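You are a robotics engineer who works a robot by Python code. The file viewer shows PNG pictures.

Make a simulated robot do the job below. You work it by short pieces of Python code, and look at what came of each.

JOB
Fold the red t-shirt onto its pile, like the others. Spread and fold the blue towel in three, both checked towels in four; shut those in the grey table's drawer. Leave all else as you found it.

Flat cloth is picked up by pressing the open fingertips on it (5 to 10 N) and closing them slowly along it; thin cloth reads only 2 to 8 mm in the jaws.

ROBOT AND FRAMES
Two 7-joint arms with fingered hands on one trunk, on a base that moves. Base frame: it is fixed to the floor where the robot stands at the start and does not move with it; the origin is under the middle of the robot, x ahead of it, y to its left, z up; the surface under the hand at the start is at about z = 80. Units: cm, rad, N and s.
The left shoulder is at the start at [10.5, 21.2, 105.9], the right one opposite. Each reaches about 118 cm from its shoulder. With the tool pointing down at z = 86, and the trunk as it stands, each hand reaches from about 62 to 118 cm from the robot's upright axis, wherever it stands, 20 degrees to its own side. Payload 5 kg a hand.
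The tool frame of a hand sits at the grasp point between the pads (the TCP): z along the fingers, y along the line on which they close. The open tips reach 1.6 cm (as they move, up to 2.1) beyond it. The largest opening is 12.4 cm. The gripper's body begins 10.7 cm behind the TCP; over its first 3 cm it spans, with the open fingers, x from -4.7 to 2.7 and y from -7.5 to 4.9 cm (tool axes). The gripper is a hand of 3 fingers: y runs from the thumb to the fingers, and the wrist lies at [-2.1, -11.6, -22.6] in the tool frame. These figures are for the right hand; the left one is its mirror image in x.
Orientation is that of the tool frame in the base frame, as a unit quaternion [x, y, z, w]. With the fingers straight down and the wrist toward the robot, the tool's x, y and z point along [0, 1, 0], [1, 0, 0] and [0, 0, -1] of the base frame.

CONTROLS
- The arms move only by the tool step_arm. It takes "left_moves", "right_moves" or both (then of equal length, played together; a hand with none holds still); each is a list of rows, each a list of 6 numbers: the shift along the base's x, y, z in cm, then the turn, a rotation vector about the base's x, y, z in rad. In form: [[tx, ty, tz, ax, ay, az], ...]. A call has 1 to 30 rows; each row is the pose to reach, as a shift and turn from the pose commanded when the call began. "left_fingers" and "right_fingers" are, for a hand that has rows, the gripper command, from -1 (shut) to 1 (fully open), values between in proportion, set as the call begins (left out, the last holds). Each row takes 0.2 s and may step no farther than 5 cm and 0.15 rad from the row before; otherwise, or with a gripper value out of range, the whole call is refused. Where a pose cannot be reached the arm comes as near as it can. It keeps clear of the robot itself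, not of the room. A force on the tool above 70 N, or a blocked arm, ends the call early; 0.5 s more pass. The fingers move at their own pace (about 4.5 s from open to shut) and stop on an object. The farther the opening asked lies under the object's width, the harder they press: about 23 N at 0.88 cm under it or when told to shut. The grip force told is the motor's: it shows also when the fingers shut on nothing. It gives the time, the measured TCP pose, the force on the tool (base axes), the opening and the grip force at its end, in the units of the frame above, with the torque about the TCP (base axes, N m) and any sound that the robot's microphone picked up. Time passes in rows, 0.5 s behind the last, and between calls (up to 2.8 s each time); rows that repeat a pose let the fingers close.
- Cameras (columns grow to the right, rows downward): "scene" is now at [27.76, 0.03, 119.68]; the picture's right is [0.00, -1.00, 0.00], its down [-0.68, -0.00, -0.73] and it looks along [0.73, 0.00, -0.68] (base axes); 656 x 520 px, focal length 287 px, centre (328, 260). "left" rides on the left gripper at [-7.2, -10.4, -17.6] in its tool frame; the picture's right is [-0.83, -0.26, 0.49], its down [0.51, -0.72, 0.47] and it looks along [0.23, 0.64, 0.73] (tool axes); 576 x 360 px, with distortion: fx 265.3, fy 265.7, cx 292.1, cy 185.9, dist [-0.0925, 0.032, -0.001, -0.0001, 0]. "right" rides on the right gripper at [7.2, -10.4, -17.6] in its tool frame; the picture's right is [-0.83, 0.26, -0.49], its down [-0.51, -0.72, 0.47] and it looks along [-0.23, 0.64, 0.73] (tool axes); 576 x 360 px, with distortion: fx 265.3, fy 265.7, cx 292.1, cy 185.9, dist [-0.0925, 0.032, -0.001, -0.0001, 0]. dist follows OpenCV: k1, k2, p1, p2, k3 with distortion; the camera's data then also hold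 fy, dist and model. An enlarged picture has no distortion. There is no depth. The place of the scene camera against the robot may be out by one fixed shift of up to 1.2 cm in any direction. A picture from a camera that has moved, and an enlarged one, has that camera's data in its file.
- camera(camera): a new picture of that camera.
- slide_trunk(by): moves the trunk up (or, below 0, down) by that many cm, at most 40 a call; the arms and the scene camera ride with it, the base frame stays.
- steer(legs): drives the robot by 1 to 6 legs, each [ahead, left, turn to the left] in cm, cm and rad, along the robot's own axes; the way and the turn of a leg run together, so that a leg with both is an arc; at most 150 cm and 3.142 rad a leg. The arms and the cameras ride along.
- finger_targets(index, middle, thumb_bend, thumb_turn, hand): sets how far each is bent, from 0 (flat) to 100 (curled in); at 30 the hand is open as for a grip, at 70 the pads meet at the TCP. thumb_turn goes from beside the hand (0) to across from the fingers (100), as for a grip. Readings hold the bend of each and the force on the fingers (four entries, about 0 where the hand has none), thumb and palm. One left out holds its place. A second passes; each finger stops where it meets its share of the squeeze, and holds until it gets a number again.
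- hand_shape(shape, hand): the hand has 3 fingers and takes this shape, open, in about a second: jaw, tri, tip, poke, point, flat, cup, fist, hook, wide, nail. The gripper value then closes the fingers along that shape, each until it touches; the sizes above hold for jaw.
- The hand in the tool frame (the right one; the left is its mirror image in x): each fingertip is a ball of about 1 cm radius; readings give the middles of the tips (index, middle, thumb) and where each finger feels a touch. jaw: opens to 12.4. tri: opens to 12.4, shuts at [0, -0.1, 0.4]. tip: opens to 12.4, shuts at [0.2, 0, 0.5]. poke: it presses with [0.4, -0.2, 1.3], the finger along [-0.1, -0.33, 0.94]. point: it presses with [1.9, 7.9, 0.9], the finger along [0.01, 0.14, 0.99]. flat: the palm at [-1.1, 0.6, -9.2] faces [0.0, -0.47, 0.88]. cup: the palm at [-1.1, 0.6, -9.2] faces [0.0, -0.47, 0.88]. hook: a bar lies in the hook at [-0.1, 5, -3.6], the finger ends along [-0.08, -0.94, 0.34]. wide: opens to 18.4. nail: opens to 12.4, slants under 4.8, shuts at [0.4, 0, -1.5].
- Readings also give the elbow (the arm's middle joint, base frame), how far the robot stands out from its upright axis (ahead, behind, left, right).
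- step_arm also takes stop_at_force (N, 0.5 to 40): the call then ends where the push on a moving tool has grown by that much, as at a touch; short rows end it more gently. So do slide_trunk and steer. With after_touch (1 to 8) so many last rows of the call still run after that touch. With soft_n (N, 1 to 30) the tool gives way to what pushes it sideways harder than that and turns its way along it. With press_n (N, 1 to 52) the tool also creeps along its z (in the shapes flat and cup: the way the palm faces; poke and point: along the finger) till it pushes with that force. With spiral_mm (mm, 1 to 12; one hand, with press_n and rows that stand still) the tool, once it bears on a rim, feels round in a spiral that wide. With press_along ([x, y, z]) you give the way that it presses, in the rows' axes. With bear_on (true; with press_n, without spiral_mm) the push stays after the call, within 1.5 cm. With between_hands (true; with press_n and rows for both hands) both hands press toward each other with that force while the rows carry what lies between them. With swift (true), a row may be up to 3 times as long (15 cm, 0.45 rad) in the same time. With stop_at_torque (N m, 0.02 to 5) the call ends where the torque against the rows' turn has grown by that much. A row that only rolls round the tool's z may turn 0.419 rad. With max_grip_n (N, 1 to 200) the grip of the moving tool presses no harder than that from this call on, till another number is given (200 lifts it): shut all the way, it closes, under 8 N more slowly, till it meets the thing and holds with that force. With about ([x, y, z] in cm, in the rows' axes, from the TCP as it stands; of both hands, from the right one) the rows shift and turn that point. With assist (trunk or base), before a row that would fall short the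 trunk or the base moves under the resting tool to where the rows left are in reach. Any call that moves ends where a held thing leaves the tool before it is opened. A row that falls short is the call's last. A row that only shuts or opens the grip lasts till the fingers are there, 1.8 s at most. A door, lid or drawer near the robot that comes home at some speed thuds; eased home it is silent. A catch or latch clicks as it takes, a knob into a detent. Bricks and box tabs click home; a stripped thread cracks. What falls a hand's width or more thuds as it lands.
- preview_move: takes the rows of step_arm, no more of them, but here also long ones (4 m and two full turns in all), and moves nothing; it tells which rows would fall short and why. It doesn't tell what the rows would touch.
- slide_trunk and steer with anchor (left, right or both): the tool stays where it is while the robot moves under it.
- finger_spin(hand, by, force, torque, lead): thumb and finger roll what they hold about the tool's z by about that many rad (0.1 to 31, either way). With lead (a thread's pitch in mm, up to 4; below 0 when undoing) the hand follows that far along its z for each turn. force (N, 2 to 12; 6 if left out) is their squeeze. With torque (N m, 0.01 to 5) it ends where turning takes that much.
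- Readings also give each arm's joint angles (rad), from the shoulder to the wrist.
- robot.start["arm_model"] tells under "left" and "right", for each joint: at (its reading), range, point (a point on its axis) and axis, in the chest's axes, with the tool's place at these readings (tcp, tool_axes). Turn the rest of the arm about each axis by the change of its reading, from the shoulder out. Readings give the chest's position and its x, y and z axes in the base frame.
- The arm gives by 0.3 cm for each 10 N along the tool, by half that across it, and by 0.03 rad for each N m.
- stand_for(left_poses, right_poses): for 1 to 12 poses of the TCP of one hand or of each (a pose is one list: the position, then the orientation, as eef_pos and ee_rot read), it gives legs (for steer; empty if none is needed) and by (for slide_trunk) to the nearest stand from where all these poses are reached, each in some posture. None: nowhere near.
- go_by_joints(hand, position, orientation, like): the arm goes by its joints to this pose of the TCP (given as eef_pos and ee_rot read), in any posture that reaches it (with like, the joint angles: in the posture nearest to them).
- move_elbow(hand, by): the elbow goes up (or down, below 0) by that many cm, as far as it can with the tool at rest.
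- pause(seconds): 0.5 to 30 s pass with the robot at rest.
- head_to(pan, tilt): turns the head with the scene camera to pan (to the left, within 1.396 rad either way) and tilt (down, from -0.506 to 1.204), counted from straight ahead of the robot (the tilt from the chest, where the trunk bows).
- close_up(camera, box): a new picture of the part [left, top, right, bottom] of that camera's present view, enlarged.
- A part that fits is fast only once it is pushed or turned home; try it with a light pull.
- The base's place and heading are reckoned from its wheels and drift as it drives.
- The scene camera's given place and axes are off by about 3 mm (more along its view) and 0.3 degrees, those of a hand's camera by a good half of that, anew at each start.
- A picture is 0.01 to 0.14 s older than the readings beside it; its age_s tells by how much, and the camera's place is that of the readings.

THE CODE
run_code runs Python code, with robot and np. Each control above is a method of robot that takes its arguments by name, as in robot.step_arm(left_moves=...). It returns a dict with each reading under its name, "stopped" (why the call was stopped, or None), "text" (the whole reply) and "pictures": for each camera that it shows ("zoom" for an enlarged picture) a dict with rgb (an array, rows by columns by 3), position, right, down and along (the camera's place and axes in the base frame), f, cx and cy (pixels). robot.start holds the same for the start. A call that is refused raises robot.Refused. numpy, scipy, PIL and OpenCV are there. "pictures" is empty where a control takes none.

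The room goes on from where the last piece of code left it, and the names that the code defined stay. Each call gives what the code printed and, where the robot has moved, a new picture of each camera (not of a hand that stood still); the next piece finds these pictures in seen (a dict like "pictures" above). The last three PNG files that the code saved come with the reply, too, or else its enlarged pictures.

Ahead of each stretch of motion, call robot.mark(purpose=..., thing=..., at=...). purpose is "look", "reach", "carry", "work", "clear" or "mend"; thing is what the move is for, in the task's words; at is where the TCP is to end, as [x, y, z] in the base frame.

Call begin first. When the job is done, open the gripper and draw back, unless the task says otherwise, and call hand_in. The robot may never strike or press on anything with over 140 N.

Request:
begin()

```text
The code runs in /workdir/runs/start0.
time_s: 0.0
left_eef_pos: [63.68, 26.89, 88.2]
left_ee_rot: [0.71, 0.705, -0.001, -0.002]
left_ft_force: [0.0, 0.0, 0.0]
left_torque: [0.0, 0.0, 0.0]
left_grip_width: 12.38
left_finger_force: 0.1
left_shape: jaw
left_bend: [30.0, 30.0, 30.0, 97.0]
left_finger forces: [0.1, 0.0, 0.0, 0.0, 0.0, 0.0]
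left_fingertips: [[-0.86, 7.15, 0.39], [1.61, 7.19, 0.49], [0.03, -7.23, 0.24]]
left_joint angles: [1.396, 1.007, -0.452, 2.337, 0.949, -1.737, 0.866]
left_elbow: [30.99, 60.81, 88.31]
right_eef_pos: [67.82, -23.33, 90.25]
right_ee_rot: [0.71, 0.705, 0.004, 0.0]
right_ft_force: [0.0, 0.0, 0.0]
right_torque: [0.0, 0.0, 0.0]
right_grip_width: 12.36
right_finger_force: 0.1
right_shape: jaw
right_bend: [30.0, 30.0, 30.0, 97.0]
right_finger forces: [0.1, 0.0, 0.1, 0.0, 0.1, 0.0]
right_fingertips: [[0.87, 7.06, 0.46], [-1.59, 7.21, 0.54], [0.05, -7.18, 0.15]]
right_joint angles: [1.611, 0.948, -0.656, 2.248, -2.199, 1.737, -2.21]
right_elbow: [36.4, -58.8, 91.09]
trunk travel left (down, up): [-24.8, 31.6]
robot x, y, heading: [-0.09, -0.08, -0.001]
stands out: [77.0, 30.0, 70.0, 68.0]
chest position: [8.91, 0.01, 107.13]
chest axes: [[0.7932, 0.0, -0.6089], [0.0, 1.0, 0.0], [0.6089, 0.0, 0.7932]]
head pan, tilt: [0.003, 0.75]
at 0 s; pictures: scene, right, left
```

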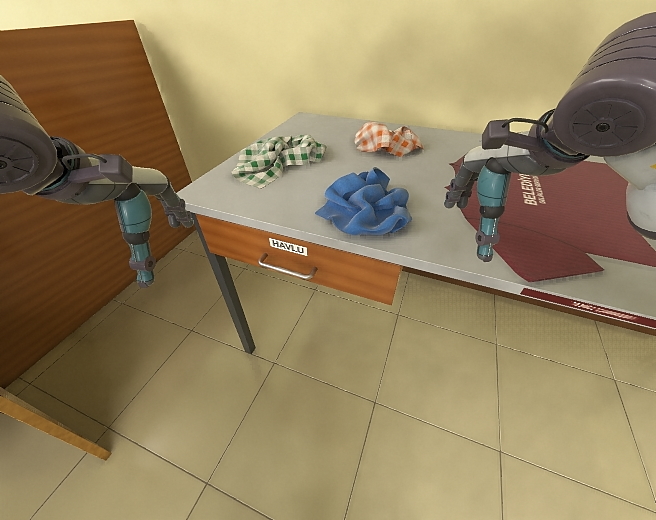

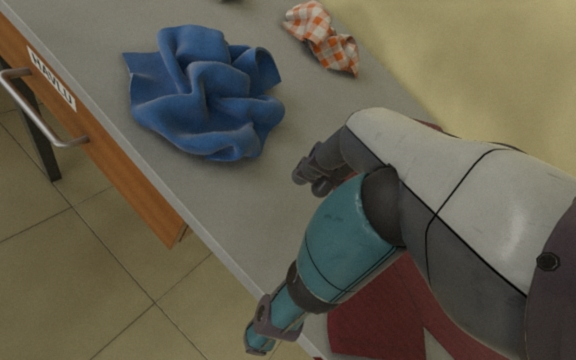

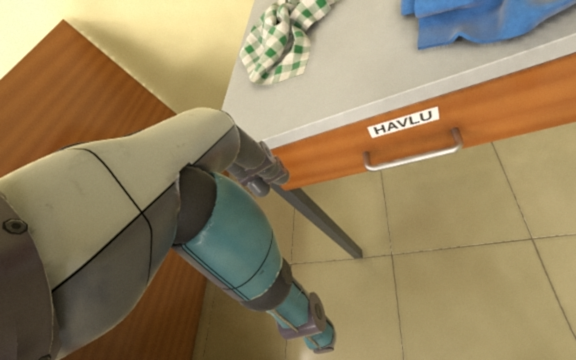

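```python
import json
print({k:(v if k not in('pictures','text','arm_model') else '...') for k,v in robot.start.items()})
print(robot.start['arm_model'])
print({k:v for k,v in robot.start['pictures']['scene'].items() if k!='rgb'})
print({k:v for k,v in robot.start['pictures']['right'].items() if k!='rgb'})
print([m for m in dir(robot) if not m.startswith('_')])
P0=robot.start['pictures']
robot.mark(purpose="look", thing="red t-shirt and its pile", at=[67.8,-23.3,90.2])
r=robot.head_to(pan=-0.75,tilt=0.6)
print(r['text'])
```

```text
{'stopped': None, 'text': '...', 'time_s': 0.0, 'left_eef_pos': [63.68, 26.89, 88.2], 'left_ee_rot': [0.71, 0.705, -0.001, -0.002], 'left_ft_force': [0.0, 0.0, 0.0], 'left_torque': [0.0, 0.0, 0.0], 'left_grip_width': 12.38, 'left_finger_force': 0.1, 'left_shape': 'jaw', 'left_bend': [30.0, 30.0, 30.0, 97.0], 'left_finger forces': [0.1, 0.0, 0.0, 0.0, 0.0, 0.0], 'left_fingertips': [[-0.86, 7.15, 0.39], [1.61, 7.19, 0.49], [0.03, -7.23, 0.24]], 'left_joint angles': [1.396, 1.007, -0.452, 2.337, 0.949, -1.737, 0.866], 'left_elbow': [30.99, 60.81, 88.31], 'right_eef_pos': [67.82, -23.33, 90.25], 'right_ee_rot': [0.71, 0.705, 0.004, 0.0], 'right_ft_force': [0.0, 0.0, 0.0], 'right_torque': [0.0, 0.0, 0.0], 'right_grip_width': 12.36, 'right_finger_force': 0.1, 'right_shape': 'jaw', 'right_bend': [30.0, 30.0, 30.0, 97.0], 'right_finger forces': [0.1, 0.0, 0.1, 0.0, 0.1, 0.0], 'right_fingertips': [[0.87, 7.06, 0.46], [-1.59, 7.21, 0.54], [0.05, -7.18, 0.15]], 'right_joint angles': [1.611, 0.948, -0.656, 2.248, -2.199, 1.737, -2.21], 'right_elbow': [36.4, -58.8, 91.09], 'trunk travel left (down, up)': [-24.8, 31.6], 'robot x, y, heading': [-0.09, -0.08, -0.001], 'stands out': [77.0, 30.0, 70.0, 68.0], 'chest position': [8.91, 0.01, 107.13], 'chest axes':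 [[0.7932, 0.0, -0.6089], [0.0, 1.0, 0.0], [0.6089, 0.0, 0.7932]], 'head pan, tilt': [0.003, 0.75], 'pictures': '...', 'arm_model': '...'}
{'left': {'at': [1.39591, 1.00793, -0.45134, 2.33769, 0.94998, -1.73748, 0.86481], 'range': [[-1.15192, 2.96706], [-0.40143, 2.56563], [-2.56563, 2.56563], [0.03491, 2.51327], [-2.86234, 2.86234], [-2.00713, 2.00713], [-3.00197, 3.00197]], 'point': [[2.0, 12.79, 0.0], [2.0, 21.17, 0.0], [9.54, 33.31, -1.33], [29.01, 60.79, -1.49], [31.8, 51.74, 9.59], [32.09, 29.08, 29.3], [37.38, 29.07, 27.81]], 'axis': [[0.0, -1.0, 0.0], [0.174, 0.0, 0.9847], [-0.5255, -0.8457, 0.0929], [0.6735, -0.4802, -0.562], [-0.0097, 0.7545, -0.6563], [-0.2096, -0.6432, -0.7364], [-0.9626, 0.0034, 0.2709]], 'slides': [False, False, False, False, False, False, False], 'tcp': [54.95, 26.9, 18.35], 'tool_axes': [[0.0052, 1.0, 0.006], [0.7957, -0.0078, 0.6057], [0.6057, 0.0016, -0.7957]]}, 'right': {'at': [1.61059, 0.94824, -0.65607, 2.24886, -2.19999, 1.73695, -2.20959], 'range': [[-1.15192, 2.96706], [-0.40143, 2.56563], [-2.56563, 2.56563], [0.03491, 2.51327], [-2.86234, 2.86234], [-2.00713, 2.00713], [-3.00197, 3.00197]], 'point': [[2.0, -12.8, 0.0], [2.0, -21.17, 0.0], [10.36, -32.83, 0.33], [31.54, -58.76, 4.02], [34.15, -49.12, 14.64], [34.02, -25.5, 33.18], [39.33, -25.5, 31.74]], 'axis': [[0.0, -1.0, 0.0], [0.0397, 0.0, -0.9992], [0.5826, -0.8124, 0.0232], [-0.6675, -0.4621, 0.5839], [-0.0043, 0.7866, 0.6175], [-0.2092, 0.6031, -0.7697], [0.9651, 0.0005, -0.2619]], 'slides': [False, False, False, False, False, False, False], 'tcp': [57.0, -23.31, 22.49], 'tool_axes': [[0.0017, 1.0, 0.0084], [0.79, -0.0065, 0.6131], [0.6132, 0.0056, -0.7899]]}}
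{'position': array([2.7760e+01, 3.0000e-02, 1.1968e+02]), 'right': array([ 0.0032, -1.    ,  0.    ]), 'down': array([-0.6821, -0.0022, -0.7312]), 'along': array([ 0.7312,  0.0023, -0.6821]), 'f': 286.8, 'cx': 328.0, 'cy': 260.0, 'age_s': 0.02}
{'position': array([ 57.27, -16.16, 107.75]), 'right': array([ 0.2523, -0.8355,  0.4882]), 'down': array([-0.7233, -0.498 , -0.4784]), 'along': array([ 0.6427, -0.2324, -0.73  ]), 'f': 265.3, 'cx': 292.1, 'cy': 185.9, 'fy': 265.7, 'dist': array([-0.0925,  0.032 , -0.001 , -0.0001,  0.    ]), 'model': 'radial', 'age_s': 0.018}
['Refused', 'start']
time_s: 1.5
left_eef_pos: [63.68, 26.89, 88.2]
left_ee_rot: [0.71, 0.705, -0.001, -0.002]
left_ft_force: [0.1, 0.0, -0.1]
left_torque: [0.0, 0.0, 0.0]
left_grip_width: 12.38
left_finger_force: 0.0
left_shape: jaw
left_bend: [30.0, 30.0, 30.0, 97.0]
left_finger forces: [0.0, 0.1, 0.0, 0.1, 0.0, 0.0]
left_fingertips: [[-0.86, 7.15, 0.39], [1.61, 7.19, 0.49], [0.03, -7.23, 0.24]]
left_joint angles: [1.396, 1.007, -0.452, 2.337, 0.949, -1.737, 0.866]
left_elbow: [30.99, 60.81, 88.31]
right_eef_pos: [67.82, -23.33, 90.25]
right_ee_rot: [0.71, 0.705, 0.004, 0.0]
right_ft_force: [0.0, -0.1, 0.1]
right_torque: [0.01, 0.01, 0.01]
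right_grip_width: 12.36
right_finger_force: 0.1
right_shape: jaw
right_bend: [30.0, 30.0, 30.0, 97.0]
right_finger forces: [0.0, 0.1, 0.1, 0.0, 0.1, 0.0]
right_fingertips: [[0.87, 7.06, 0.46], [-1.59, 7.21, 0.54], [0.05, -7.18, 0.15]]
right_joint angles: [1.611, 0.948, -0.656, 2.248, -2.199, 1.737, -2.21]
right_elbow: [36.4, -58.8, 91.09]
trunk travel left (down, up): [-24.8, 31.6]
robot x, y, heading: [-0.09, -0.08, -0.001]
stands out: [77.0, 30.0, 70.0, 68.0]
chest position: [8.91, 0.01, 107.13]
chest axes: [[0.7932, 0.0, -0.6089], [0.0, 1.0, 0.0], [0.6089, 0.0, 0.7932]]
head pan, tilt: [-0.75, 0.6]
at 2 s; pictures: scene
```

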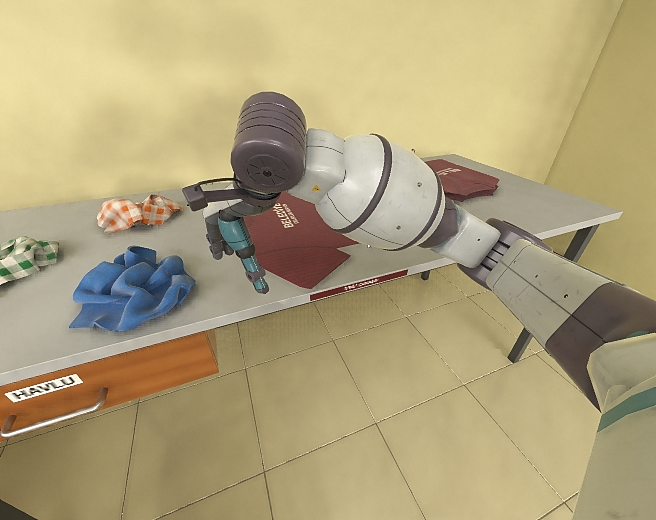

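```python
import cv2
from PIL import Image
from scipy.spatial.transform import Rotation as Rot
np.set_printoptions(precision=2,suppress=True,linewidth=150)
def ray(p,u,v):
    if 'dist' in p and p.get('dist') is not None:
        K=np.array([[p['f'],0,p['cx']],[0,p.get('fy',p['f']),p['cy']],[0,0,1.]])
        x,y=cv2.undistortPoints(np.array([[[u,v]]],float),K,np.array(p['dist'],float))[0,0]
    else:
        x=(u-p['cx'])/p['f'];y=(v-p['cy'])/p.get('fy',p['f'])
    d=np.array(p['along'])+x*np.array(p['right'])+y*np.array(p['down'])
    return np.array(p['position'],float),d/np.linalg.norm(d)
def onz(p,u,v,z):
    o,d=ray(p,u,v);return o+d*(z-o[2])/d[2]
def proj(p,X):
    X=np.atleast_2d(np.array(X,float))-p['position']
    c=np.stack([X@p['right'],X@p['down'],X@p['along']],1)
    x=c[:,0]/c[:,2];y=c[:,1]/c[:,2]
    if 'dist' in p and p.get('dist') is not None:
        k1,k2,p1,p2,k3=p['dist'];r2=x*x+y*y;f=1+k1*r2+k2*r2*r2+k3*r2**3
        x,y=x*f+2*p1*x*y+p2*(r2+2*x*x),y*f+p1*(r2+2*y*y)+2*p2*x*y
    out=np.stack([x*p['f']+p['cx'],y*p.get('fy',p['f'])+p['cy']],1)
    out[c[:,2]<=0]=-1e4
    return out
def tri(*obs):
    A=np.zeros((3,3));b=np.zeros(3);R=[]
    for p,u,v in obs:
        o,d=ray(p,u,v);M=np.eye(3)-np.outer(d,d);A+=M;b+=M@o;R.append((o,M))
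    X=np.linalg.solve(A,b)
    return X,[float(np.linalg.norm(M@(X-o))) for o,M in R]
def save(img,name): Image.fromarray(np.ascontiguousarray(img)).save(name)
S1=r['pictures']['scene']
z=robot.close_up(camera='scene',box=[380,120,640,326]); Z1=z['pictures']['zoom']; save(Z1['rgb'],'a.png')
z=robot.close_up(camera='scene',box=[230,170,430,330]); Z2=z['pictures']['zoom']; save(Z2['rgb'],'b.png')
print(Z1['rgb'].shape)
S0=P0['scene']
print('corner',tri((S0,178,195),(P0['left'],0,0)) if 0 else '')
print('handle L',tri((S0,261,261),(P0['left'],368,168),(P0['right'],2,74)))
print('handle R',tri((S0,311,276),(P0['left'],460,148),(P0['right'],60,143),(S1,101,408)))
print('label TL',tri((S0,269.5,237.5),(P0['left'],367,127),(P0['right'],27,46),(S1,4,394)))
print('label TR',tri((S0,308,248),(P0['left'],438,107),(P0['right'],74,98),(S1,78,373)))
print('blue corner',tri((S0,315,213),(P0['left'],417,49),(P0['right'],123,53),(S1,68,328)))
for z in(75,80):
  print(z,[onz(S0,*q,z) for q in[(176,195),(300,112),(655,321)]],[onz(S1,*q,z) for q in[(0,374),(623,212),(455,154)]])
```

```text
Traceback (most recent call last):
  File "code2", line 33, in <module>
    S1=r['pictures']['scene']
       ~~~~~~~~~~~~~^^^^^^^^^
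KeyError: 'scene'
at 2 s; pictures: none, as the robot has not moved
```

```python
S1=robot.camera(camera='scene')['pictures']['scene']
z=robot.close_up(camera='scene',box=[380,120,640,326]); Z1=z['pictures']['zoom']; save(Z1['rgb'],'a.png')
z=robot.close_up(camera='scene',box=[230,170,430,330]); Z2=z['pictures']['zoom']; save(Z2['rgb'],'b.png')
print(Z1['rgb'].shape)
S0=P0['scene']
print('handle L',tri((S0,261,261),(P0['left'],368,168),(P0['right'],2,74)))
print('handle R',tri((S0,311,276),(P0['left'],460,148),(P0['right'],60,143),(S1,101,408)))
print('label TL',tri((S0,269.5,237.5),(P0['left'],367,127),(P0['right'],27,46),(S1,4,394)))
print('label TR',tri((S0,308,248),(P0['left'],438,107),(P0['right'],74,98),(S1,78,373)))
print('blue corner',tri((S0,315,213),(P0['left'],417,49),(P0['right'],123,53),(S1,68,328)))
for z in(75,80):
  print(z,[onz(S0,*q,z) for q in[(176,195),(300,112),(655,321)]],[onz(S1,*q,z) for q in[(0,374),(623,212),(455,154)]])
```

```text
(520, 656, 3)
handle L (array([80.33, 17.48, 69.7 ]), [0.5110408394160307, 0.8611854887969594, 0.4199370759513489])
handle R (array([74.92,  4.81, 69.6 ]), [0.8267693567757477, 0.8974427901868548, 0.8678788809055884, 0.6095063677246112])
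label TL (array([82.62, 14.64, 75.42]), [0.43067788906388177, 0.625810333546811, 0.2118018675469988, 0.04639081030969743])
label TR (array([78.83,  5.18, 75.48]), [0.4105081421414674, 0.8615504475860323, 0.5285199561365778, 0.30510981398632786])
blue corner (array([85.51,  3.45, 80.64]), [0.44429824712297444, 0.8260762199281715, 0.3258002090406284, 0.0696718172280511])
75 [array([104.26,  46.13,  75.  ]), array([186.51,  14.85,  75.  ]), array([ 59.22, -60.69,  75.  ])] [array([88.8 , 15.31, 75.  ]), array([  22.62, -155.87,   75.  ]), array([ 106.39, -189.51,   75.  ])]
80 [array([95.7 , 40.97, 80.  ]), array([168.75,  13.19,  80.  ]), array([ 55.7, -53.9,  80. ])] [array([81.97, 12.92, 80.  ]), array([  22.96, -139.7 ,   80.  ]), array([  97.66, -169.69,   80.  ])]
at 2 s; pictures: a.png, b.png
```

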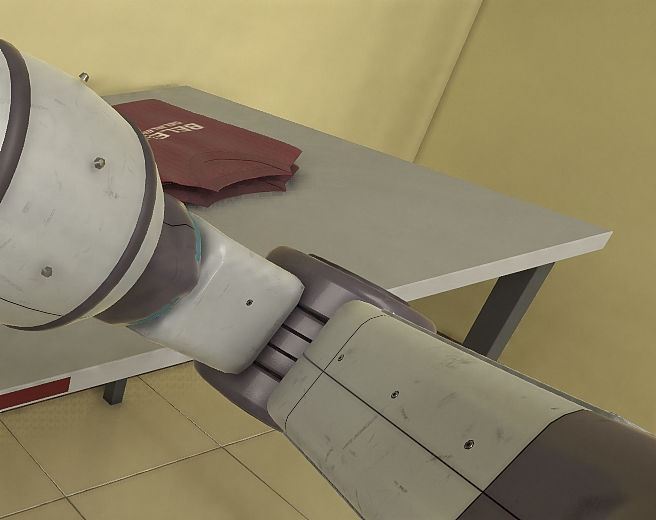

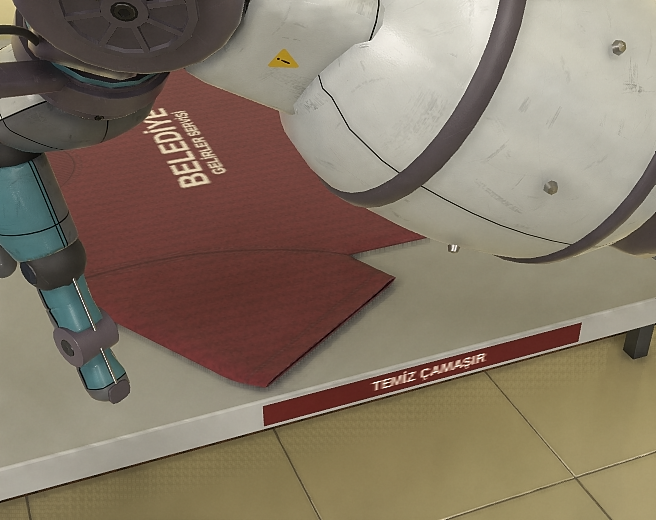

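```python
ZT=80.0
TO=np.array([95.7,41.0,0]); TH=np.arctan2(-0.373,0.928)
def Tm(): return Rot.from_euler('z',TH).as_matrix()
def t2b(q): 
    q=np.array(q,float); return q@Tm().T+TO
def b2t(q): return (np.array(q,float)-TO)@Tm()
def ortho(p,xr,yr,s=5,z=None,grid=10):
    # table frame top view: up = +X (into table), right = -Y
    z=ZT if z is None else z
    xs=np.arange(xr[1],xr[0],-1/s); ys=np.arange(yr[1],yr[0],-1/s)
    X,Y=np.meshgrid(xs,ys,indexing='ij')
    Q=t2b(np.stack([X.ravel(),Y.ravel(),np.full(X.size,z)],1))
    uv=proj(p,Q).astype(np.float32)
    im=cv2.remap(np.ascontiguousarray(p['rgb']),uv[:,0].reshape(X.shape),uv[:,1].reshape(X.shape),cv2.INTER_CUBIC)
    if grid: im=gridon(im,xr,yr,s,grid)
    return im
def gridon(im,xr,yr,s,grid):
    im=im.copy(); ov=im.copy()
    for x in np.arange(np.ceil(xr[0]/grid)*grid,xr[1]+.01,grid):
        v=int(round((xr[1]-x)*s)); cv2.line(ov,(0,v),(im.shape[1],v),(0,255,255),1)
    for y in np.arange(np.ceil(yr[0]/grid)*grid,yr[1]+.01,grid):
        u=int(round((yr[1]-y)*s)); cv2.line(ov,(u,0),(u,im.shape[0]),(0,255,255),1)
    im=cv2.addWeighted(ov,.3,im,.7,0)
    for x in np.arange(np.ceil(xr[0]/grid)*grid,xr[1]+.01,grid):
        v=int(round((xr[1]-x)*s)); cv2.putText(im,'%g'%x,(1,v-2),0,.38,(255,255,0),1)
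    for y in np.arange(np.ceil(yr[0]/grid)*grid,yr[1]+.01,grid):
        u=int(round((yr[1]-y)*s)); cv2.putText(im,'%g'%y,(u+2,11),0,.38,(255,255,0),1)
    return im
a=ortho(S0,(-15,90),(-205,10)); b=ortho(S1,(-15,90),(-205,10))
save(np.vstack([a,b]),'a.png')
z=robot.close_up(camera='scene',box=[405,140,515,227]); save(z['pictures']['zoom']['rgb'],'b.png')
print(b2t([0,0,0]),TH)
```

```text
[-73.51 -73.73   0.  ] -0.3821773744430931
at 2 s; pictures: a.png, b.png
```

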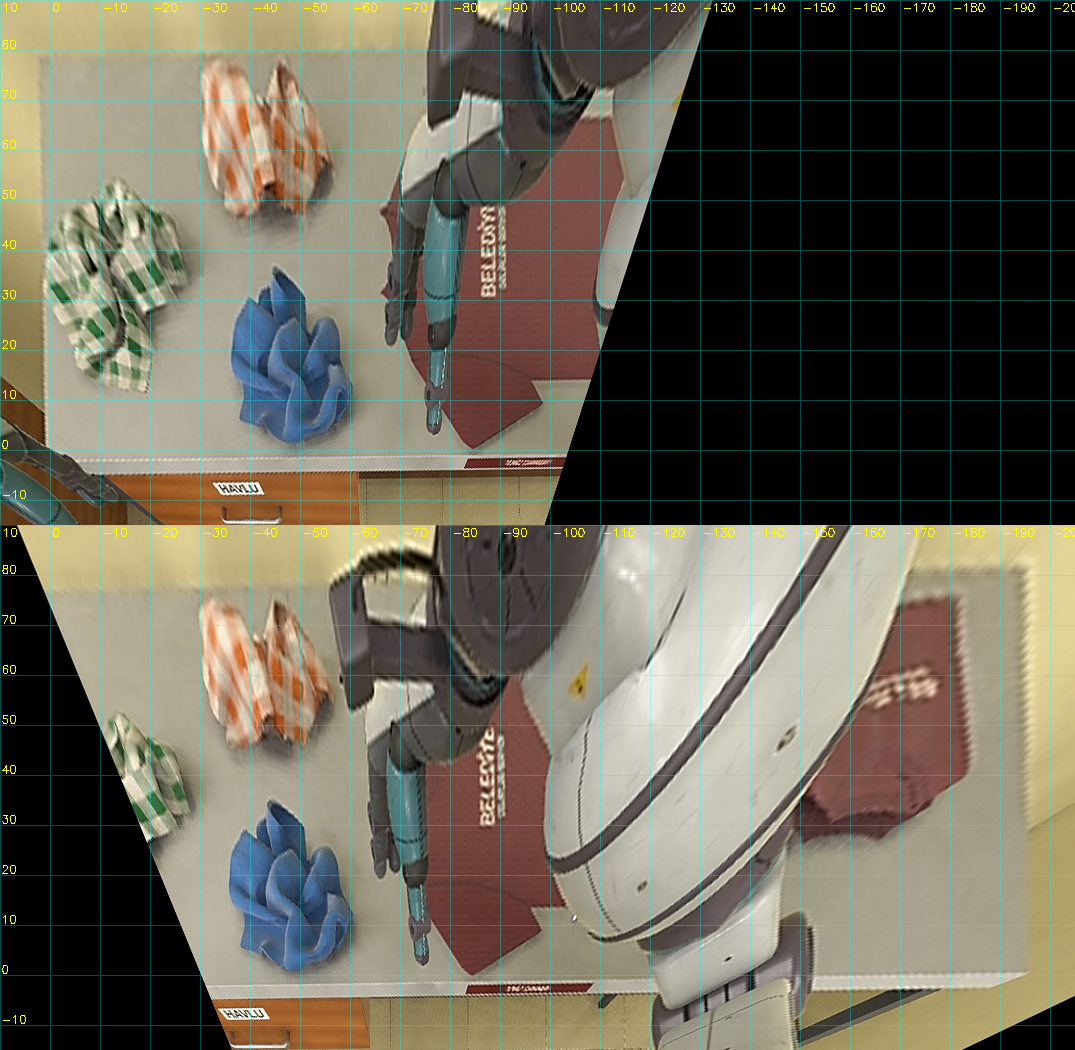

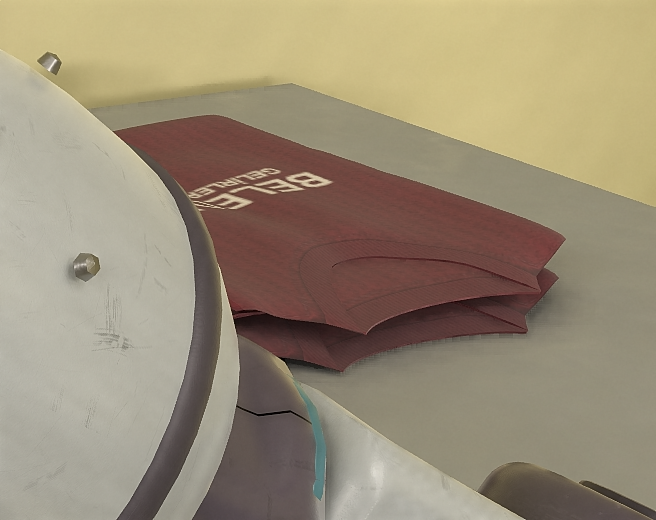

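```python
robot.mark(purpose="look", thing="red t-shirt and its pile", at=[67.8,-23.3,112])
r=robot.slide_trunk(by=22)
print(r['text'])
r=robot.head_to(pan=-1.0,tilt=0.6)
S2=robot.camera(camera='scene')['pictures']['scene']
print({k:v for k,v in S2.items() if k!='rgb'})
```

```text
time_s: 4.8
left_eef_pos: [63.76, 26.91, 110.06]
left_ee_rot: [0.71, 0.704, -0.002, 0.0]
left_ft_force: [0.0, 0.1, -0.2]
left_torque: [-0.01, -0.02, -0.01]
left_grip_width: 12.38
left_finger_force: 0.0
left_shape: jaw
left_bend: [30.0, 30.0, 30.0, 97.0]
left_finger forces: [0.0, 0.1, 0.1, 0.1, 0.1, 0.0]
left_fingertips: [[-0.86, 7.15, 0.39], [1.61, 7.19, 0.49], [0.03, -7.23, 0.24]]
left_joint angles: [1.175, 0.908, -0.435, 2.232, 0.89, -1.766, 0.773]
left_elbow: [29.7, 57.88, 107.6]
right_eef_pos: [67.87, -23.28, 112.14]
right_ee_rot: [0.709, 0.705, 0.002, 0.0]
right_ft_force: [0.0, 0.1, 0.0]
right_torque: [-0.01, 0.0, 0.0]
right_grip_width: 12.36
right_finger_force: 0.1
right_shape: jaw
right_bend: [30.0, 30.0, 30.0, 97.0]
right_finger forces: [0.1, 0.0, 0.0, 0.0, 0.0, 0.0]
right_fingertips: [[0.87, 7.06, 0.46], [-1.59, 7.21, 0.54], [0.05, -7.18, 0.15]]
right_joint angles: [1.553, 0.983, -0.876, 2.142, -2.161, 1.613, -2.192]
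right_elbow: [33.4, -59.39, 117.6]
trunk travel left (down, up): [-46.8, 9.6]
robot x, y, heading: [-0.08, -0.08, -0.001]
stands out: [77.0, 26.0, 68.0, 69.0]
chest position: [4.47, 0.0, 128.42]
chest axes: [[0.9146, 0.0, -0.4043], [0.0, 1.0, -0.0001], [0.4043, 0.0001, 0.9146]]
head pan, tilt: [-0.75, 0.6]
{'position': array([ 17.33,  -8.27, 144.5 ]), 'right': array([-0.84, -0.54,  0.  ]), 'down': array([-0.31,  0.47, -0.83]), 'along': array([ 0.45, -0.69, -0.56]), 'f': 286.8, 'cx': 328.0, 'cy': 260.0, 'age_s': 0.014}
at 6 s; pictures: scene, right, left
```

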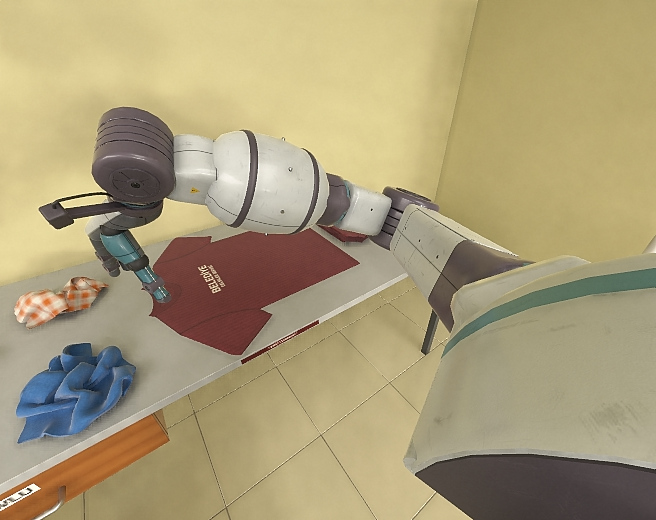

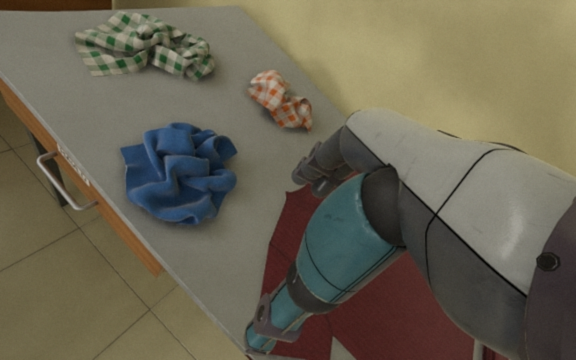

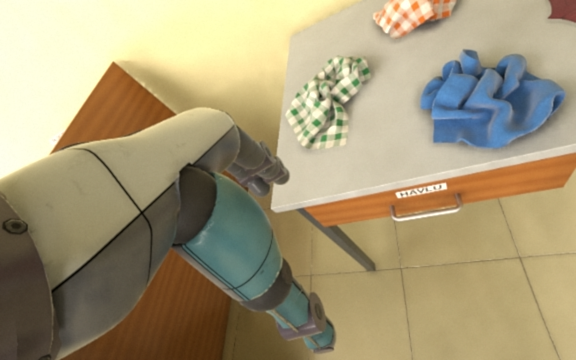

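```python
a=ortho(S2,(-15,90),(-205,10)); save(a,'a.png')
z=robot.close_up(camera='scene',box=[125,230,285,357]); save(z['pictures']['zoom']['rgb'],'b.png')
# wall foot from earlier picture
for q in [(545,335),(590,400),(560,350)]: print(b2t(onz(S1,*q,0)))
for q in [(410,288),(425,353),(390,305)]: print(b2t(onz(S2,*q,0)))
# room corner (vertical line) from two views
for q in[(478,2),(438,190)]:
    o,d=ray(S2,*q); o=b2t(o); d=d@Tm(); print(o+d*(84-o[0])/d[0])
for q in[(626,0),(545,180)]:
    o,d=ray(S1,*q); o=b2t(o); d=d@Tm(); print(o+d*(84-o[0])/d[0])
for q in [(108,458),(0,390),(5,385),(135,20),(195,230)]: print(q,b2t(onz(S0,*q,0)))
save(cv2.resize(S1['rgb'][180:520,380:656],None,fx=2.5,fy=2.5,interpolation=cv2.INTER_CUBIC),'c.png')
```

```text
[   8.7  -217.76    0.  ]
[ -24.1  -201.81    0.  ]
[  -1.04 -215.64   -0.  ]
[  49.39 -226.88    0.  ]
[   2.7 -187.3    0. ]
[  44.79 -200.3     0.  ]
[  84.   -285.8   175.79]
[  84.   -288.17   55.44]
[  84.   -288.26  148.67]
[  84.   -286.05   53.05]
(108, 458) [-52.51  18.19   0.  ]
(0, 390) [-52.34  80.52  -0.  ]
(5, 385) [-50.3   80.95   0.  ]
(135, 20) [1577.5  1833.68    0.  ]
(195, 230) [64.76 81.18 -0.  ]
at 6 s; pictures: a.png, b.png, c.png
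```

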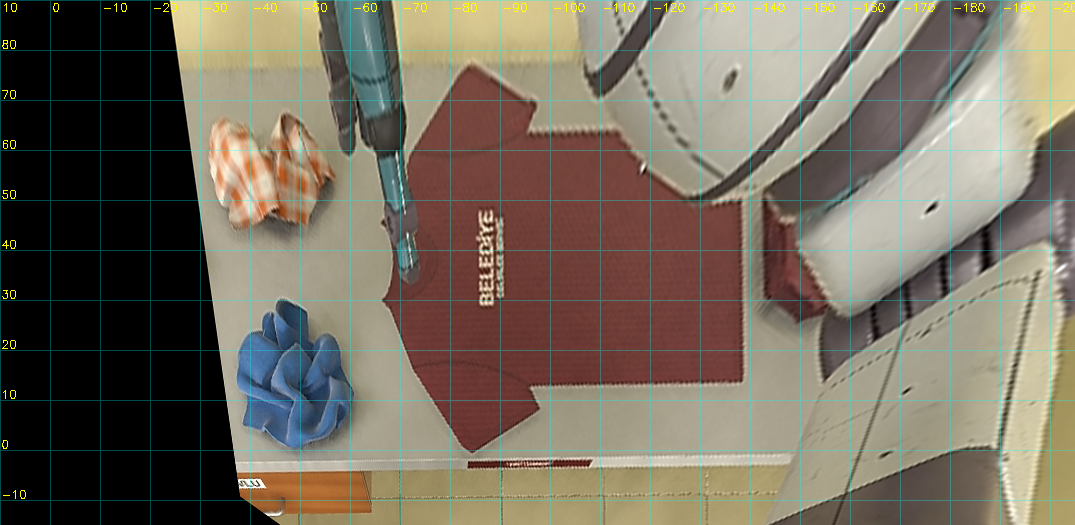

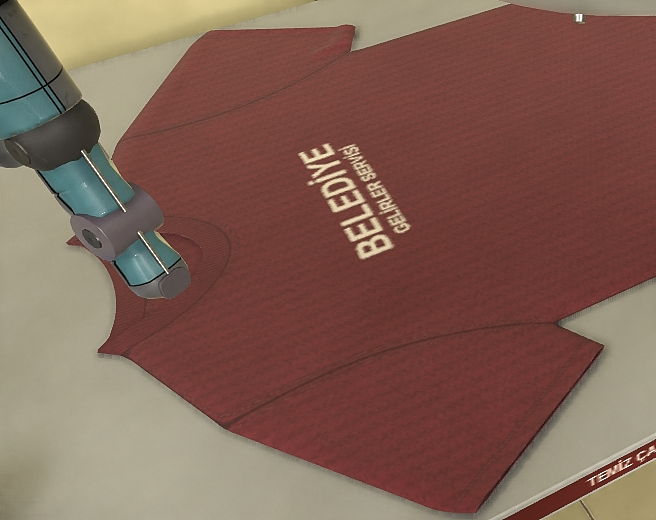

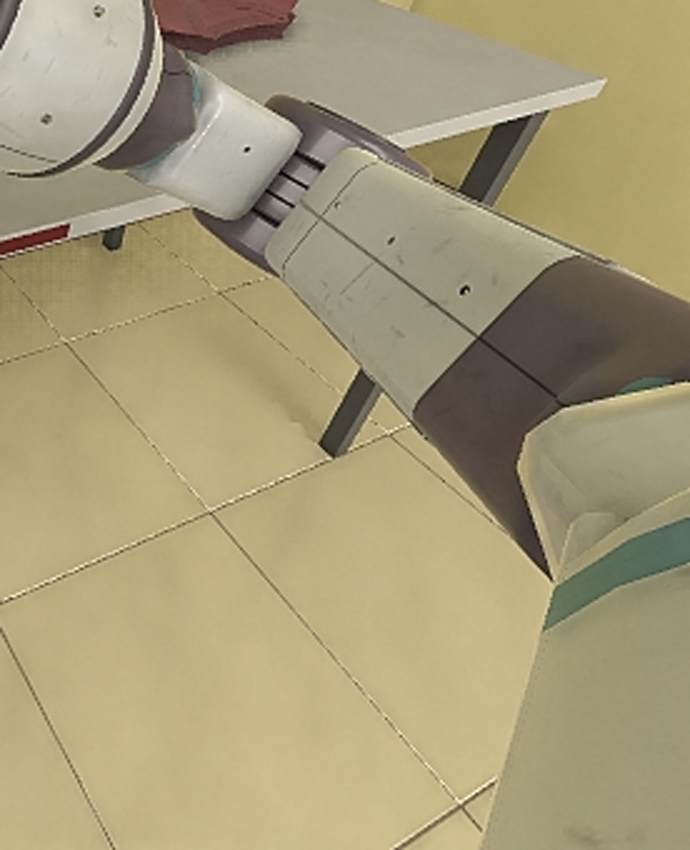

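```python
AM=robot.start['arm_model']
from scipy.optimize import least_squares
def fk(hand,q,full=False):
    m=AM[hand]; R=np.eye(3); t=np.zeros(3); pts=[]
    for i in range(7):
        a=np.array(m['axis'][i]);a/=np.linalg.norm(a);p=np.array(m['point'][i])
        pts.append(R@p+t)
        Ri=Rot.from_rotvec(a*(q[i]-m['at'][i])).as_matrix()
        t=t+R@(p-Ri@p); R=R@Ri
    P=R@np.array(m['tcp'])+t; A=R@np.array(m['tool_axes']).T
    return (P,A,np.array(pts)) if full else (P,A)
def chest(rd): return np.array(rd['chest position']),np.array(rd['chest axes']).T
def Rtool(yaw=0,pitch=0,roll=0):
    # yaw about z (0: wrist toward -x), pitch>0: fingers point away from the wrist side (forward)
    R0=np.array([[0,1,0],[1,0,0],[0,0,-1.]]).T
    return Rot.from_euler('z',yaw).as_matrix()@Rot.from_euler('y',-pitch).as_matrix()@Rot.from_euler('x',roll).as_matrix()@R0
def ik(hand,P,A,ch,q0):
    c,C=ch; Pc=C.T@(np.array(P)-c); Ac=C.T@A
    lo,hi=np.array(AM[hand]['range']).T
    def f(q):
        p,a=fk(hand,q)
        return np.r_[p-Pc,30*Rot.from_matrix(a@Ac.T).as_rotvec(),0.05*(q-q0)]
    s=least_squares(f,np.clip(q0,lo+.03,hi-.03),bounds=(lo+.02,hi-.02),max_nfev=40)
    return s.x,np.linalg.norm(s.fun[:6])
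st=robot.pause(seconds=0.5) if 0 else r
c,C=chest(r)
for h in('left','right'):
    p,a=fk(h,r[h+'_joint angles']); print(c+C@p,r[h+'_eef_pos'])
ch22=chest(r); ch0=chest(robot.start)
for nm,ch in(('0',ch0),('22',ch22)):
  for z in (80,108):
    for y in (5,20,35,50):
        ok=[x for x in range(25,125,5) if ik('left',[x,y,z],Rtool(),ch,np.array(r['left_joint angles']))[1]<0.2]
        print(nm,z,y,ok[0] if ok else None,ok[-1] if ok else None)
```

```text
[ 63.67  26.92 110.1 ] [63.68, 26.92, 110.18]
[ 67.79 -23.32 112.18] [67.86, -23.29, 112.19]
0 80 5 60 110
0 80 20 60 110
0 80 35 55 110
0 80 50 45 105
0 108 5 45 110
0 108 20 50 110
0 108 35 45 105
0 108 50 25 105
22 80 5 40 105
22 80 20 45 105
22 80 35 40 105
22 80 50 25 100
22 108 5 55 105
22 108 20 55 110
22 108 35 50 105
22 108 50 40 100
at 6 s; pictures: none, as the robot has not moved
```

```python
from scipy.interpolate import PchipInterpolator
ST={'rd':r}; CMD={}
def upd(rd,resync=True):
    ST['rd']=rd
    if resync:
        for h in('left','right'):
            CMD[h]=(np.array(rd[h+'_eef_pos'],float),Rot.from_quat(rd[h+'_ee_rot']).as_matrix())
    return rd
upd(r)
def tpose(h):
    rd=ST['rd']; return b2t(rd[h+'_eef_pos'])
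def show(rd=None):
    rd=rd or ST['rd']
    print('t',rd['time_s'],'stopped',rd['stopped'],'base',basepose())
    for h in('left','right'):
        print(' ',h,b2t(rd[h+'_eef_pos']),'F',np.array(rd[h+'_ft_force'])@Tm(),'w',rd[h+'_grip_width'],'gf',rd[h+'_finger_force'],rd[h+'_finger forces'],'q',np.array(rd[h+'_joint angles']))
    ex=[l for l in rd['text'].split('\n') if not(l.startswith('left_') or l.startswith('right_') or l.split(':')[0] in('time_s','trunk travel left (down, up)','robot x, y, heading','stands out','chest position','chest axes','head pan, tilt'))]
    if ex: print('  ',ex)
def basepose():
    x,y,h=ST['rd']['robot x, y, heading']; q=b2t([x,y,0]); return np.array([q[0],q[1],h-TH])
def mkrows(paths,step=4.0,astep=0.12,n=None,ease=True):
    # paths: {hand:[(pos_table,R_table),...]} equal counts
    K={};m=None
    for h,w in paths.items():
        p0,R0=CMD[h]
        a=[np.zeros(6)]
        for p,R in w:
            rv=Rot.from_matrix(Tm()@R@R0.T).as_rotvec() if R is not None else a[-1][3:]
            a.append(np.r_[t2b(p)-p0,rv])
        K[h]=np.array(a)
    d=np.max([np.maximum(np.linalg.norm(np.diff(k[:,:3],axis=0),axis=1)/step,np.linalg.norm(np.diff(k[:,3:],axis=0),axis=1)/astep) for k in K.values()],axis=0)
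    d=np.maximum(d,1e-3); s=np.r_[0,np.cumsum(d)]
    ss=np.linspace(0,s[-1],400)
    F={h:(PchipInterpolator(s,k,axis=0)(ss)) for h,k in K.items()}
    dd=np.max([np.maximum(np.linalg.norm(np.diff(k[:,:3],axis=0),axis=1)/step,np.linalg.norm(np.diff(k[:,3:],axis=0),axis=1)/astep) for k in F.values()],axis=0)
    L=np.r_[0,np.cumsum(dd+1e-9)]
    N=n or max(1,int(np.ceil(L[-1]+(1 if ease and L[-1]>2 else 0))))
    w=np.ones(N)
    if ease and N>=3: w[0]=.5;w[-1]=.5
    u=np.cumsum(w)/w.sum()*L[-1]
    return {h:np.stack([np.interp(u,L,F[h][:,j]) for j in range(6)],1) for h in F}
def play(rows,fingers=None,hold=0,**kw):
    rows={h:np.vstack([v]+[v[-1:]]*hold) for h,v in rows.items()}
    N=len(next(iter(rows.values()))); first=True
    nch=int(np.ceil(N/30)); per=int(np.ceil(N/nch))
    base={h:np.zeros(6) for h in rows}
    for i in range(0,N,per):
        args={}
        for h,v in rows.items():
            c=v[i:i+per].copy(); b=base[h]
            c[:,:3]-=b[:3]; c[:,3:]=(Rot.from_rotvec(c[:,3:])*Rot.from_rotvec(b[3:]).inv()).as_rotvec()
            args[h+'_moves']=np.round(c,4).tolist(); base[h]=v[i:i+per][-1]
            if first and fingers and fingers.get(h) is not None: args[h+'_fingers']=float(fingers[h])
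        first=False
        rd=robot.step_arm(**args,**kw)
        if rd['stopped']: upd(rd); return rd
    upd(rd,False)
    for h,v in rows.items():
        p0,R0=CMD[h]; CMD[h]=(p0+v[-1,:3],Rot.from_rotvec(v[-1,3:]).as_matrix()@R0)
        e=np.linalg.norm(CMD[h][0]-rd[h+'_eef_pos'])
        if e>0.8 and 'press_n' not in kw: print('!! off',h,round(e,2))
    return rd
def go(paths,fingers=None,step=4.0,astep=0.12,n=None,hold=0,ease=True,**kw):
    return play(mkrows(paths,step,astep,n,ease),fingers,hold,**kw)
def prev(paths,**k):
    rows=mkrows(paths,**k); N=len(next(iter(rows.values())))
    idx=np.unique(np.linspace(0,N-1,min(N,30)).round().astype(int))
    print(N,'rows;',robot.preview_move(**{h+'_moves':v[idx].tolist() for h,v in rows.items()})['text'])
def drive(X,Y,H=0,**kw):
    b=basepose(); th=H-b[2]; d=np.array([X-b[0],Y-b[1]])
    c,s=np.cos(b[2]),np.sin(b[2]); d=np.array([c*d[0]+s*d[1],-s*d[0]+c*d[1]])
    if abs(th)>1e-3:
        V=np.array([[np.sin(th)/th,-(1-np.cos(th))/th],[(1-np.cos(th))/th,np.sin(th)/th]]); d=np.linalg.solve(V,d)
    return upd(robot.steer(legs=[[float(d[0]),float(d[1]),float(th)]],**kw))
def mark(purpose,thing,at): robot.mark(purpose=purpose,thing=thing,at=[round(float(v),1) for v in t2b(at)])
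def gcmd(w): return 2*w/12.4-1
def cam(c='scene'): return robot.camera(camera=c)['pictures'][c]
def rel(x,y,z,yaw=0,pitch=0):
    b=basepose(); c,s=np.cos(b[2]),np.sin(b[2])
    return (np.array([b[0]+c*x-s*y,b[1]+s*x+c*y,z]),Rtool(b[2]+yaw,pitch))
# refine table frame: front edge in the three top views lies near X=-1.5 .. +0.3
pp={'left':[rel(46,38,94)],'right':[rel(46,-38,94)]}
prev(pp)
```

```text
10 rows; every row is in reach
left fingertips at the last pose, as now bent (base frame): [[53.1, 36.9, 93.6], [53.2, 39.4, 93.5], [38.8, 37.8, 93.9]]
right fingertips at the last pose, as now bent (base frame): [[52.9, -37.3, 93.7], [53.0, -39.8, 93.6], [38.6, -38.1, 93.9]]
at 6 s; pictures: scene
```

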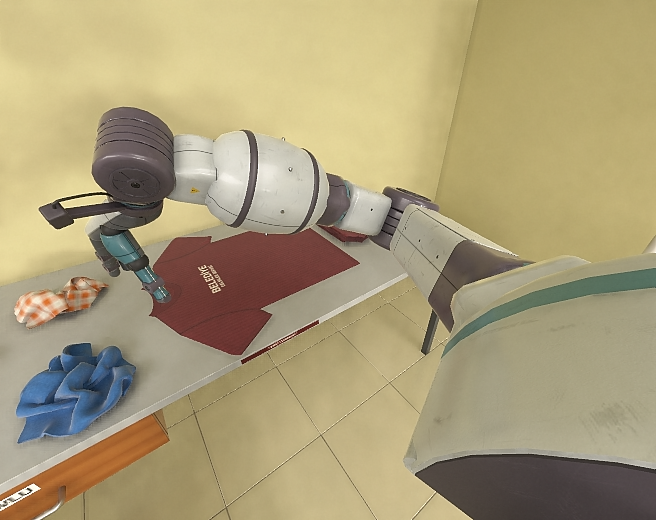

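```python
mark('reach','red t-shirt',[-1,-65,94])
go(pp,fingers={'left':gcmd(5),'right':gcmd(5)})
drive(-47,-103,0)
upd(robot.head_to(pan=-0.2,tilt=0.65))
show(); print(ST['rd']['stands out'],ST['rd']['chest position'])
S3=cam()
save(ortho(S3,(-15,90),(-205,10)),'a.png')
```

```text
t 14.2 stopped None base [ -47.12 -101.85   -0.01]
  left [ -1.41 -64.22  94.06] F [ 0.04 -0.09 -0.1 ] w 4.99 gf 0.0 [0.0, 0.0, 0.0, 0.0, 0.1, 0.1] q [-0.13  1.09  0.42  2.51  0.79 -1.29  0.68]
  right [  -1.67 -140.27   94.09] F [ 0.04 -0.09  0.1 ] w 5.02 gf 0.0 [0.0, 0.0, 0.0, 0.0, 0.0, 0.0] q [ 1.05  1.75 -1.05  2.51 -2.46  0.86 -1.95]
[54.0, 26.0, 74.0, 77.0] [17.8, -37.66, 128.36]
at 14 s; pictures: scene, right, left, a.png
```

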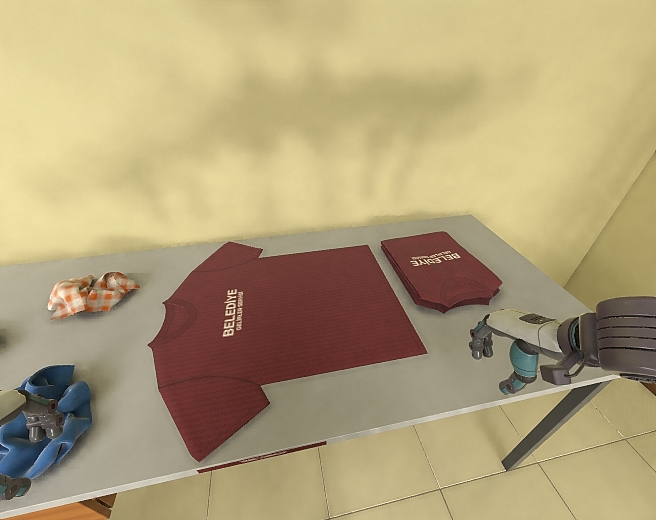

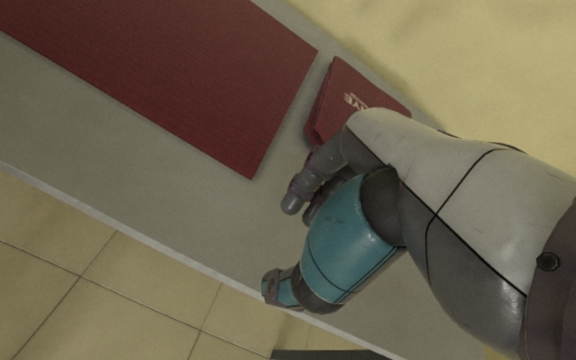

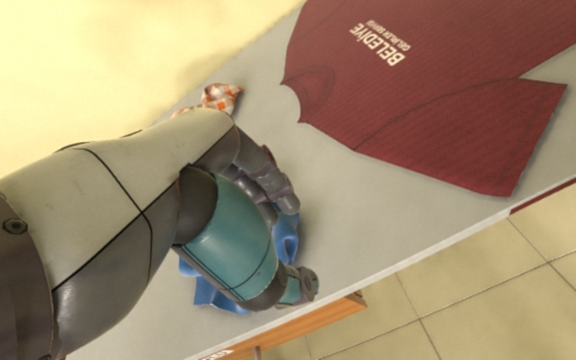

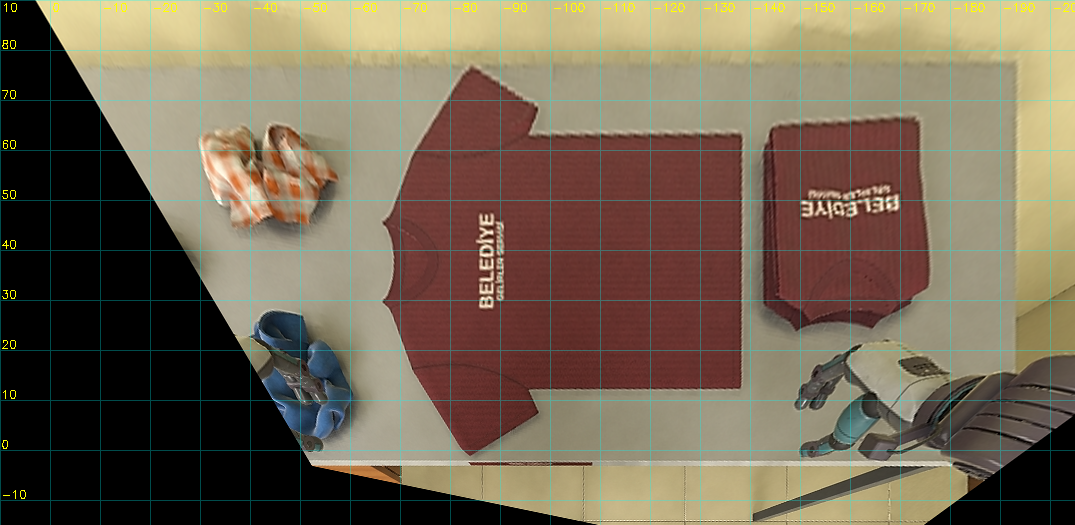

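```python
def zoom(box,c='scene'): return robot.close_up(camera=c,box=[int(round(b)) for b in box])['pictures']['zoom']
Zp=zoom([372,215,512,326]); save(Zp['rgb'],'a.png')
Zq=zoom([375,235,455,320]); save(Zq['rgb'],'b.png')
R3=seen['right'] if 'right' in seen else None
Zr=zoom([290,40,420,160],'right'); save(Zr['rgb'],'c.png')
```

```text
at 14 s; pictures: a.png, b.png, c.png
```

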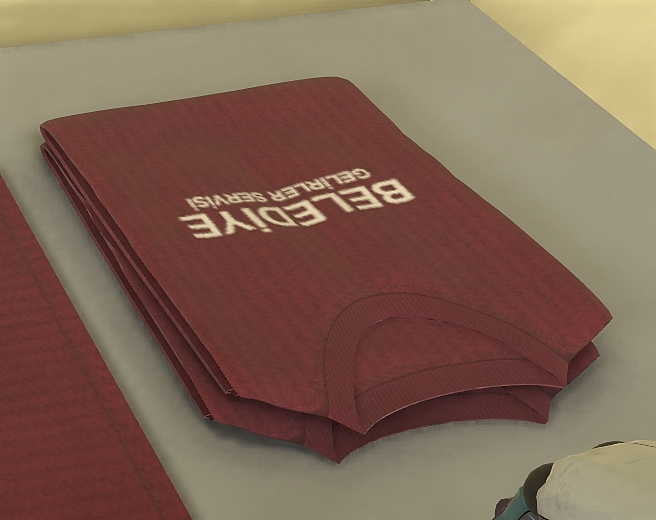

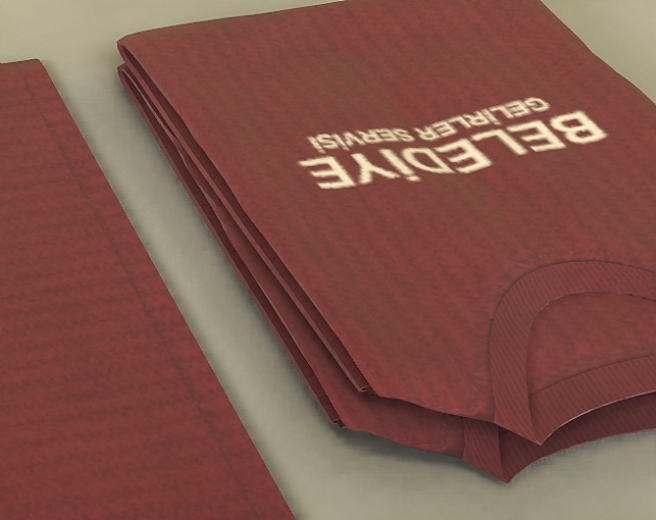

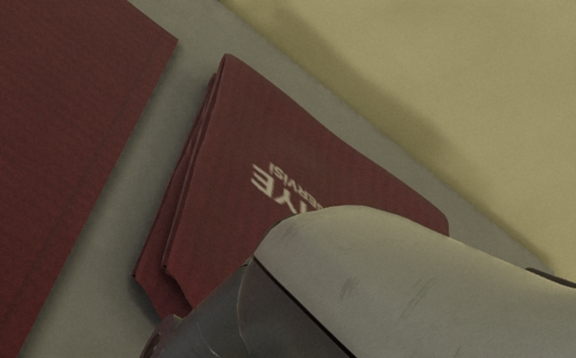

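```python
def T3(*obs):
    X,e=tri(*obs); return b2t(X),np.round(e,2)
print('far-left corner',T3((Zp,42,124),(Zq,120,41),(Zr,224,55)))
print('near-left shoulder top',T3((Zp,236,393),(Zq,373,390),(Zr,165,268)))
print('near-left shoulder low',T3((Zp,210,419),(Zq,336,426),(Zr,135,276)))
print('hem far corner',T3((Zq,38,59),(Zr,178,39)))
for nm,q in dict(FL=(42,124),FR=(345,79),SR=(612,318),CR=(566,386),CL=(362,433),SL=(236,393),B=(415,196),E=(181,218)).items(): print(nm,b2t(onz(Zp,*q,82.6)))
Za=zoom([135,230,435,468])
save(ortho(Za,(-6,82),(-145,-60),s=10,grid=5),'a.png')
save(ortho(Zp,(18,72),(-182,-136),s=12,z=82.6,grid=5),'b.png')
```

```text
far-left corner (array([  58.24, -141.53,   83.86]), array([0.29, 0.23, 0.52]))
near-left shoulder top (array([  26.71, -142.69,   84.24]), array([0.28, 0.31, 0.58]))
near-left shoulder low (array([  26.88, -141.47,   82.08]), array([0.24, 0.13, 0.35]))
hem far corner (array([  61.  , -137.39,   81.18]), array([0.28, 0.28]))
FL [  60.41 -142.64   82.6 ]
FR [  61.8  -170.73   82.6 ]
SR [  29.9  -172.46   82.6 ]
CR [  24.73 -165.14   82.6 ]
CL [  23.64 -150.11   82.6 ]
SL [  28.43 -144.06   82.6 ]
B [  45.23 -167.13   82.6 ]
E [  46.26 -148.44   82.6 ]
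at 14 s; pictures: a.png, b.png
```

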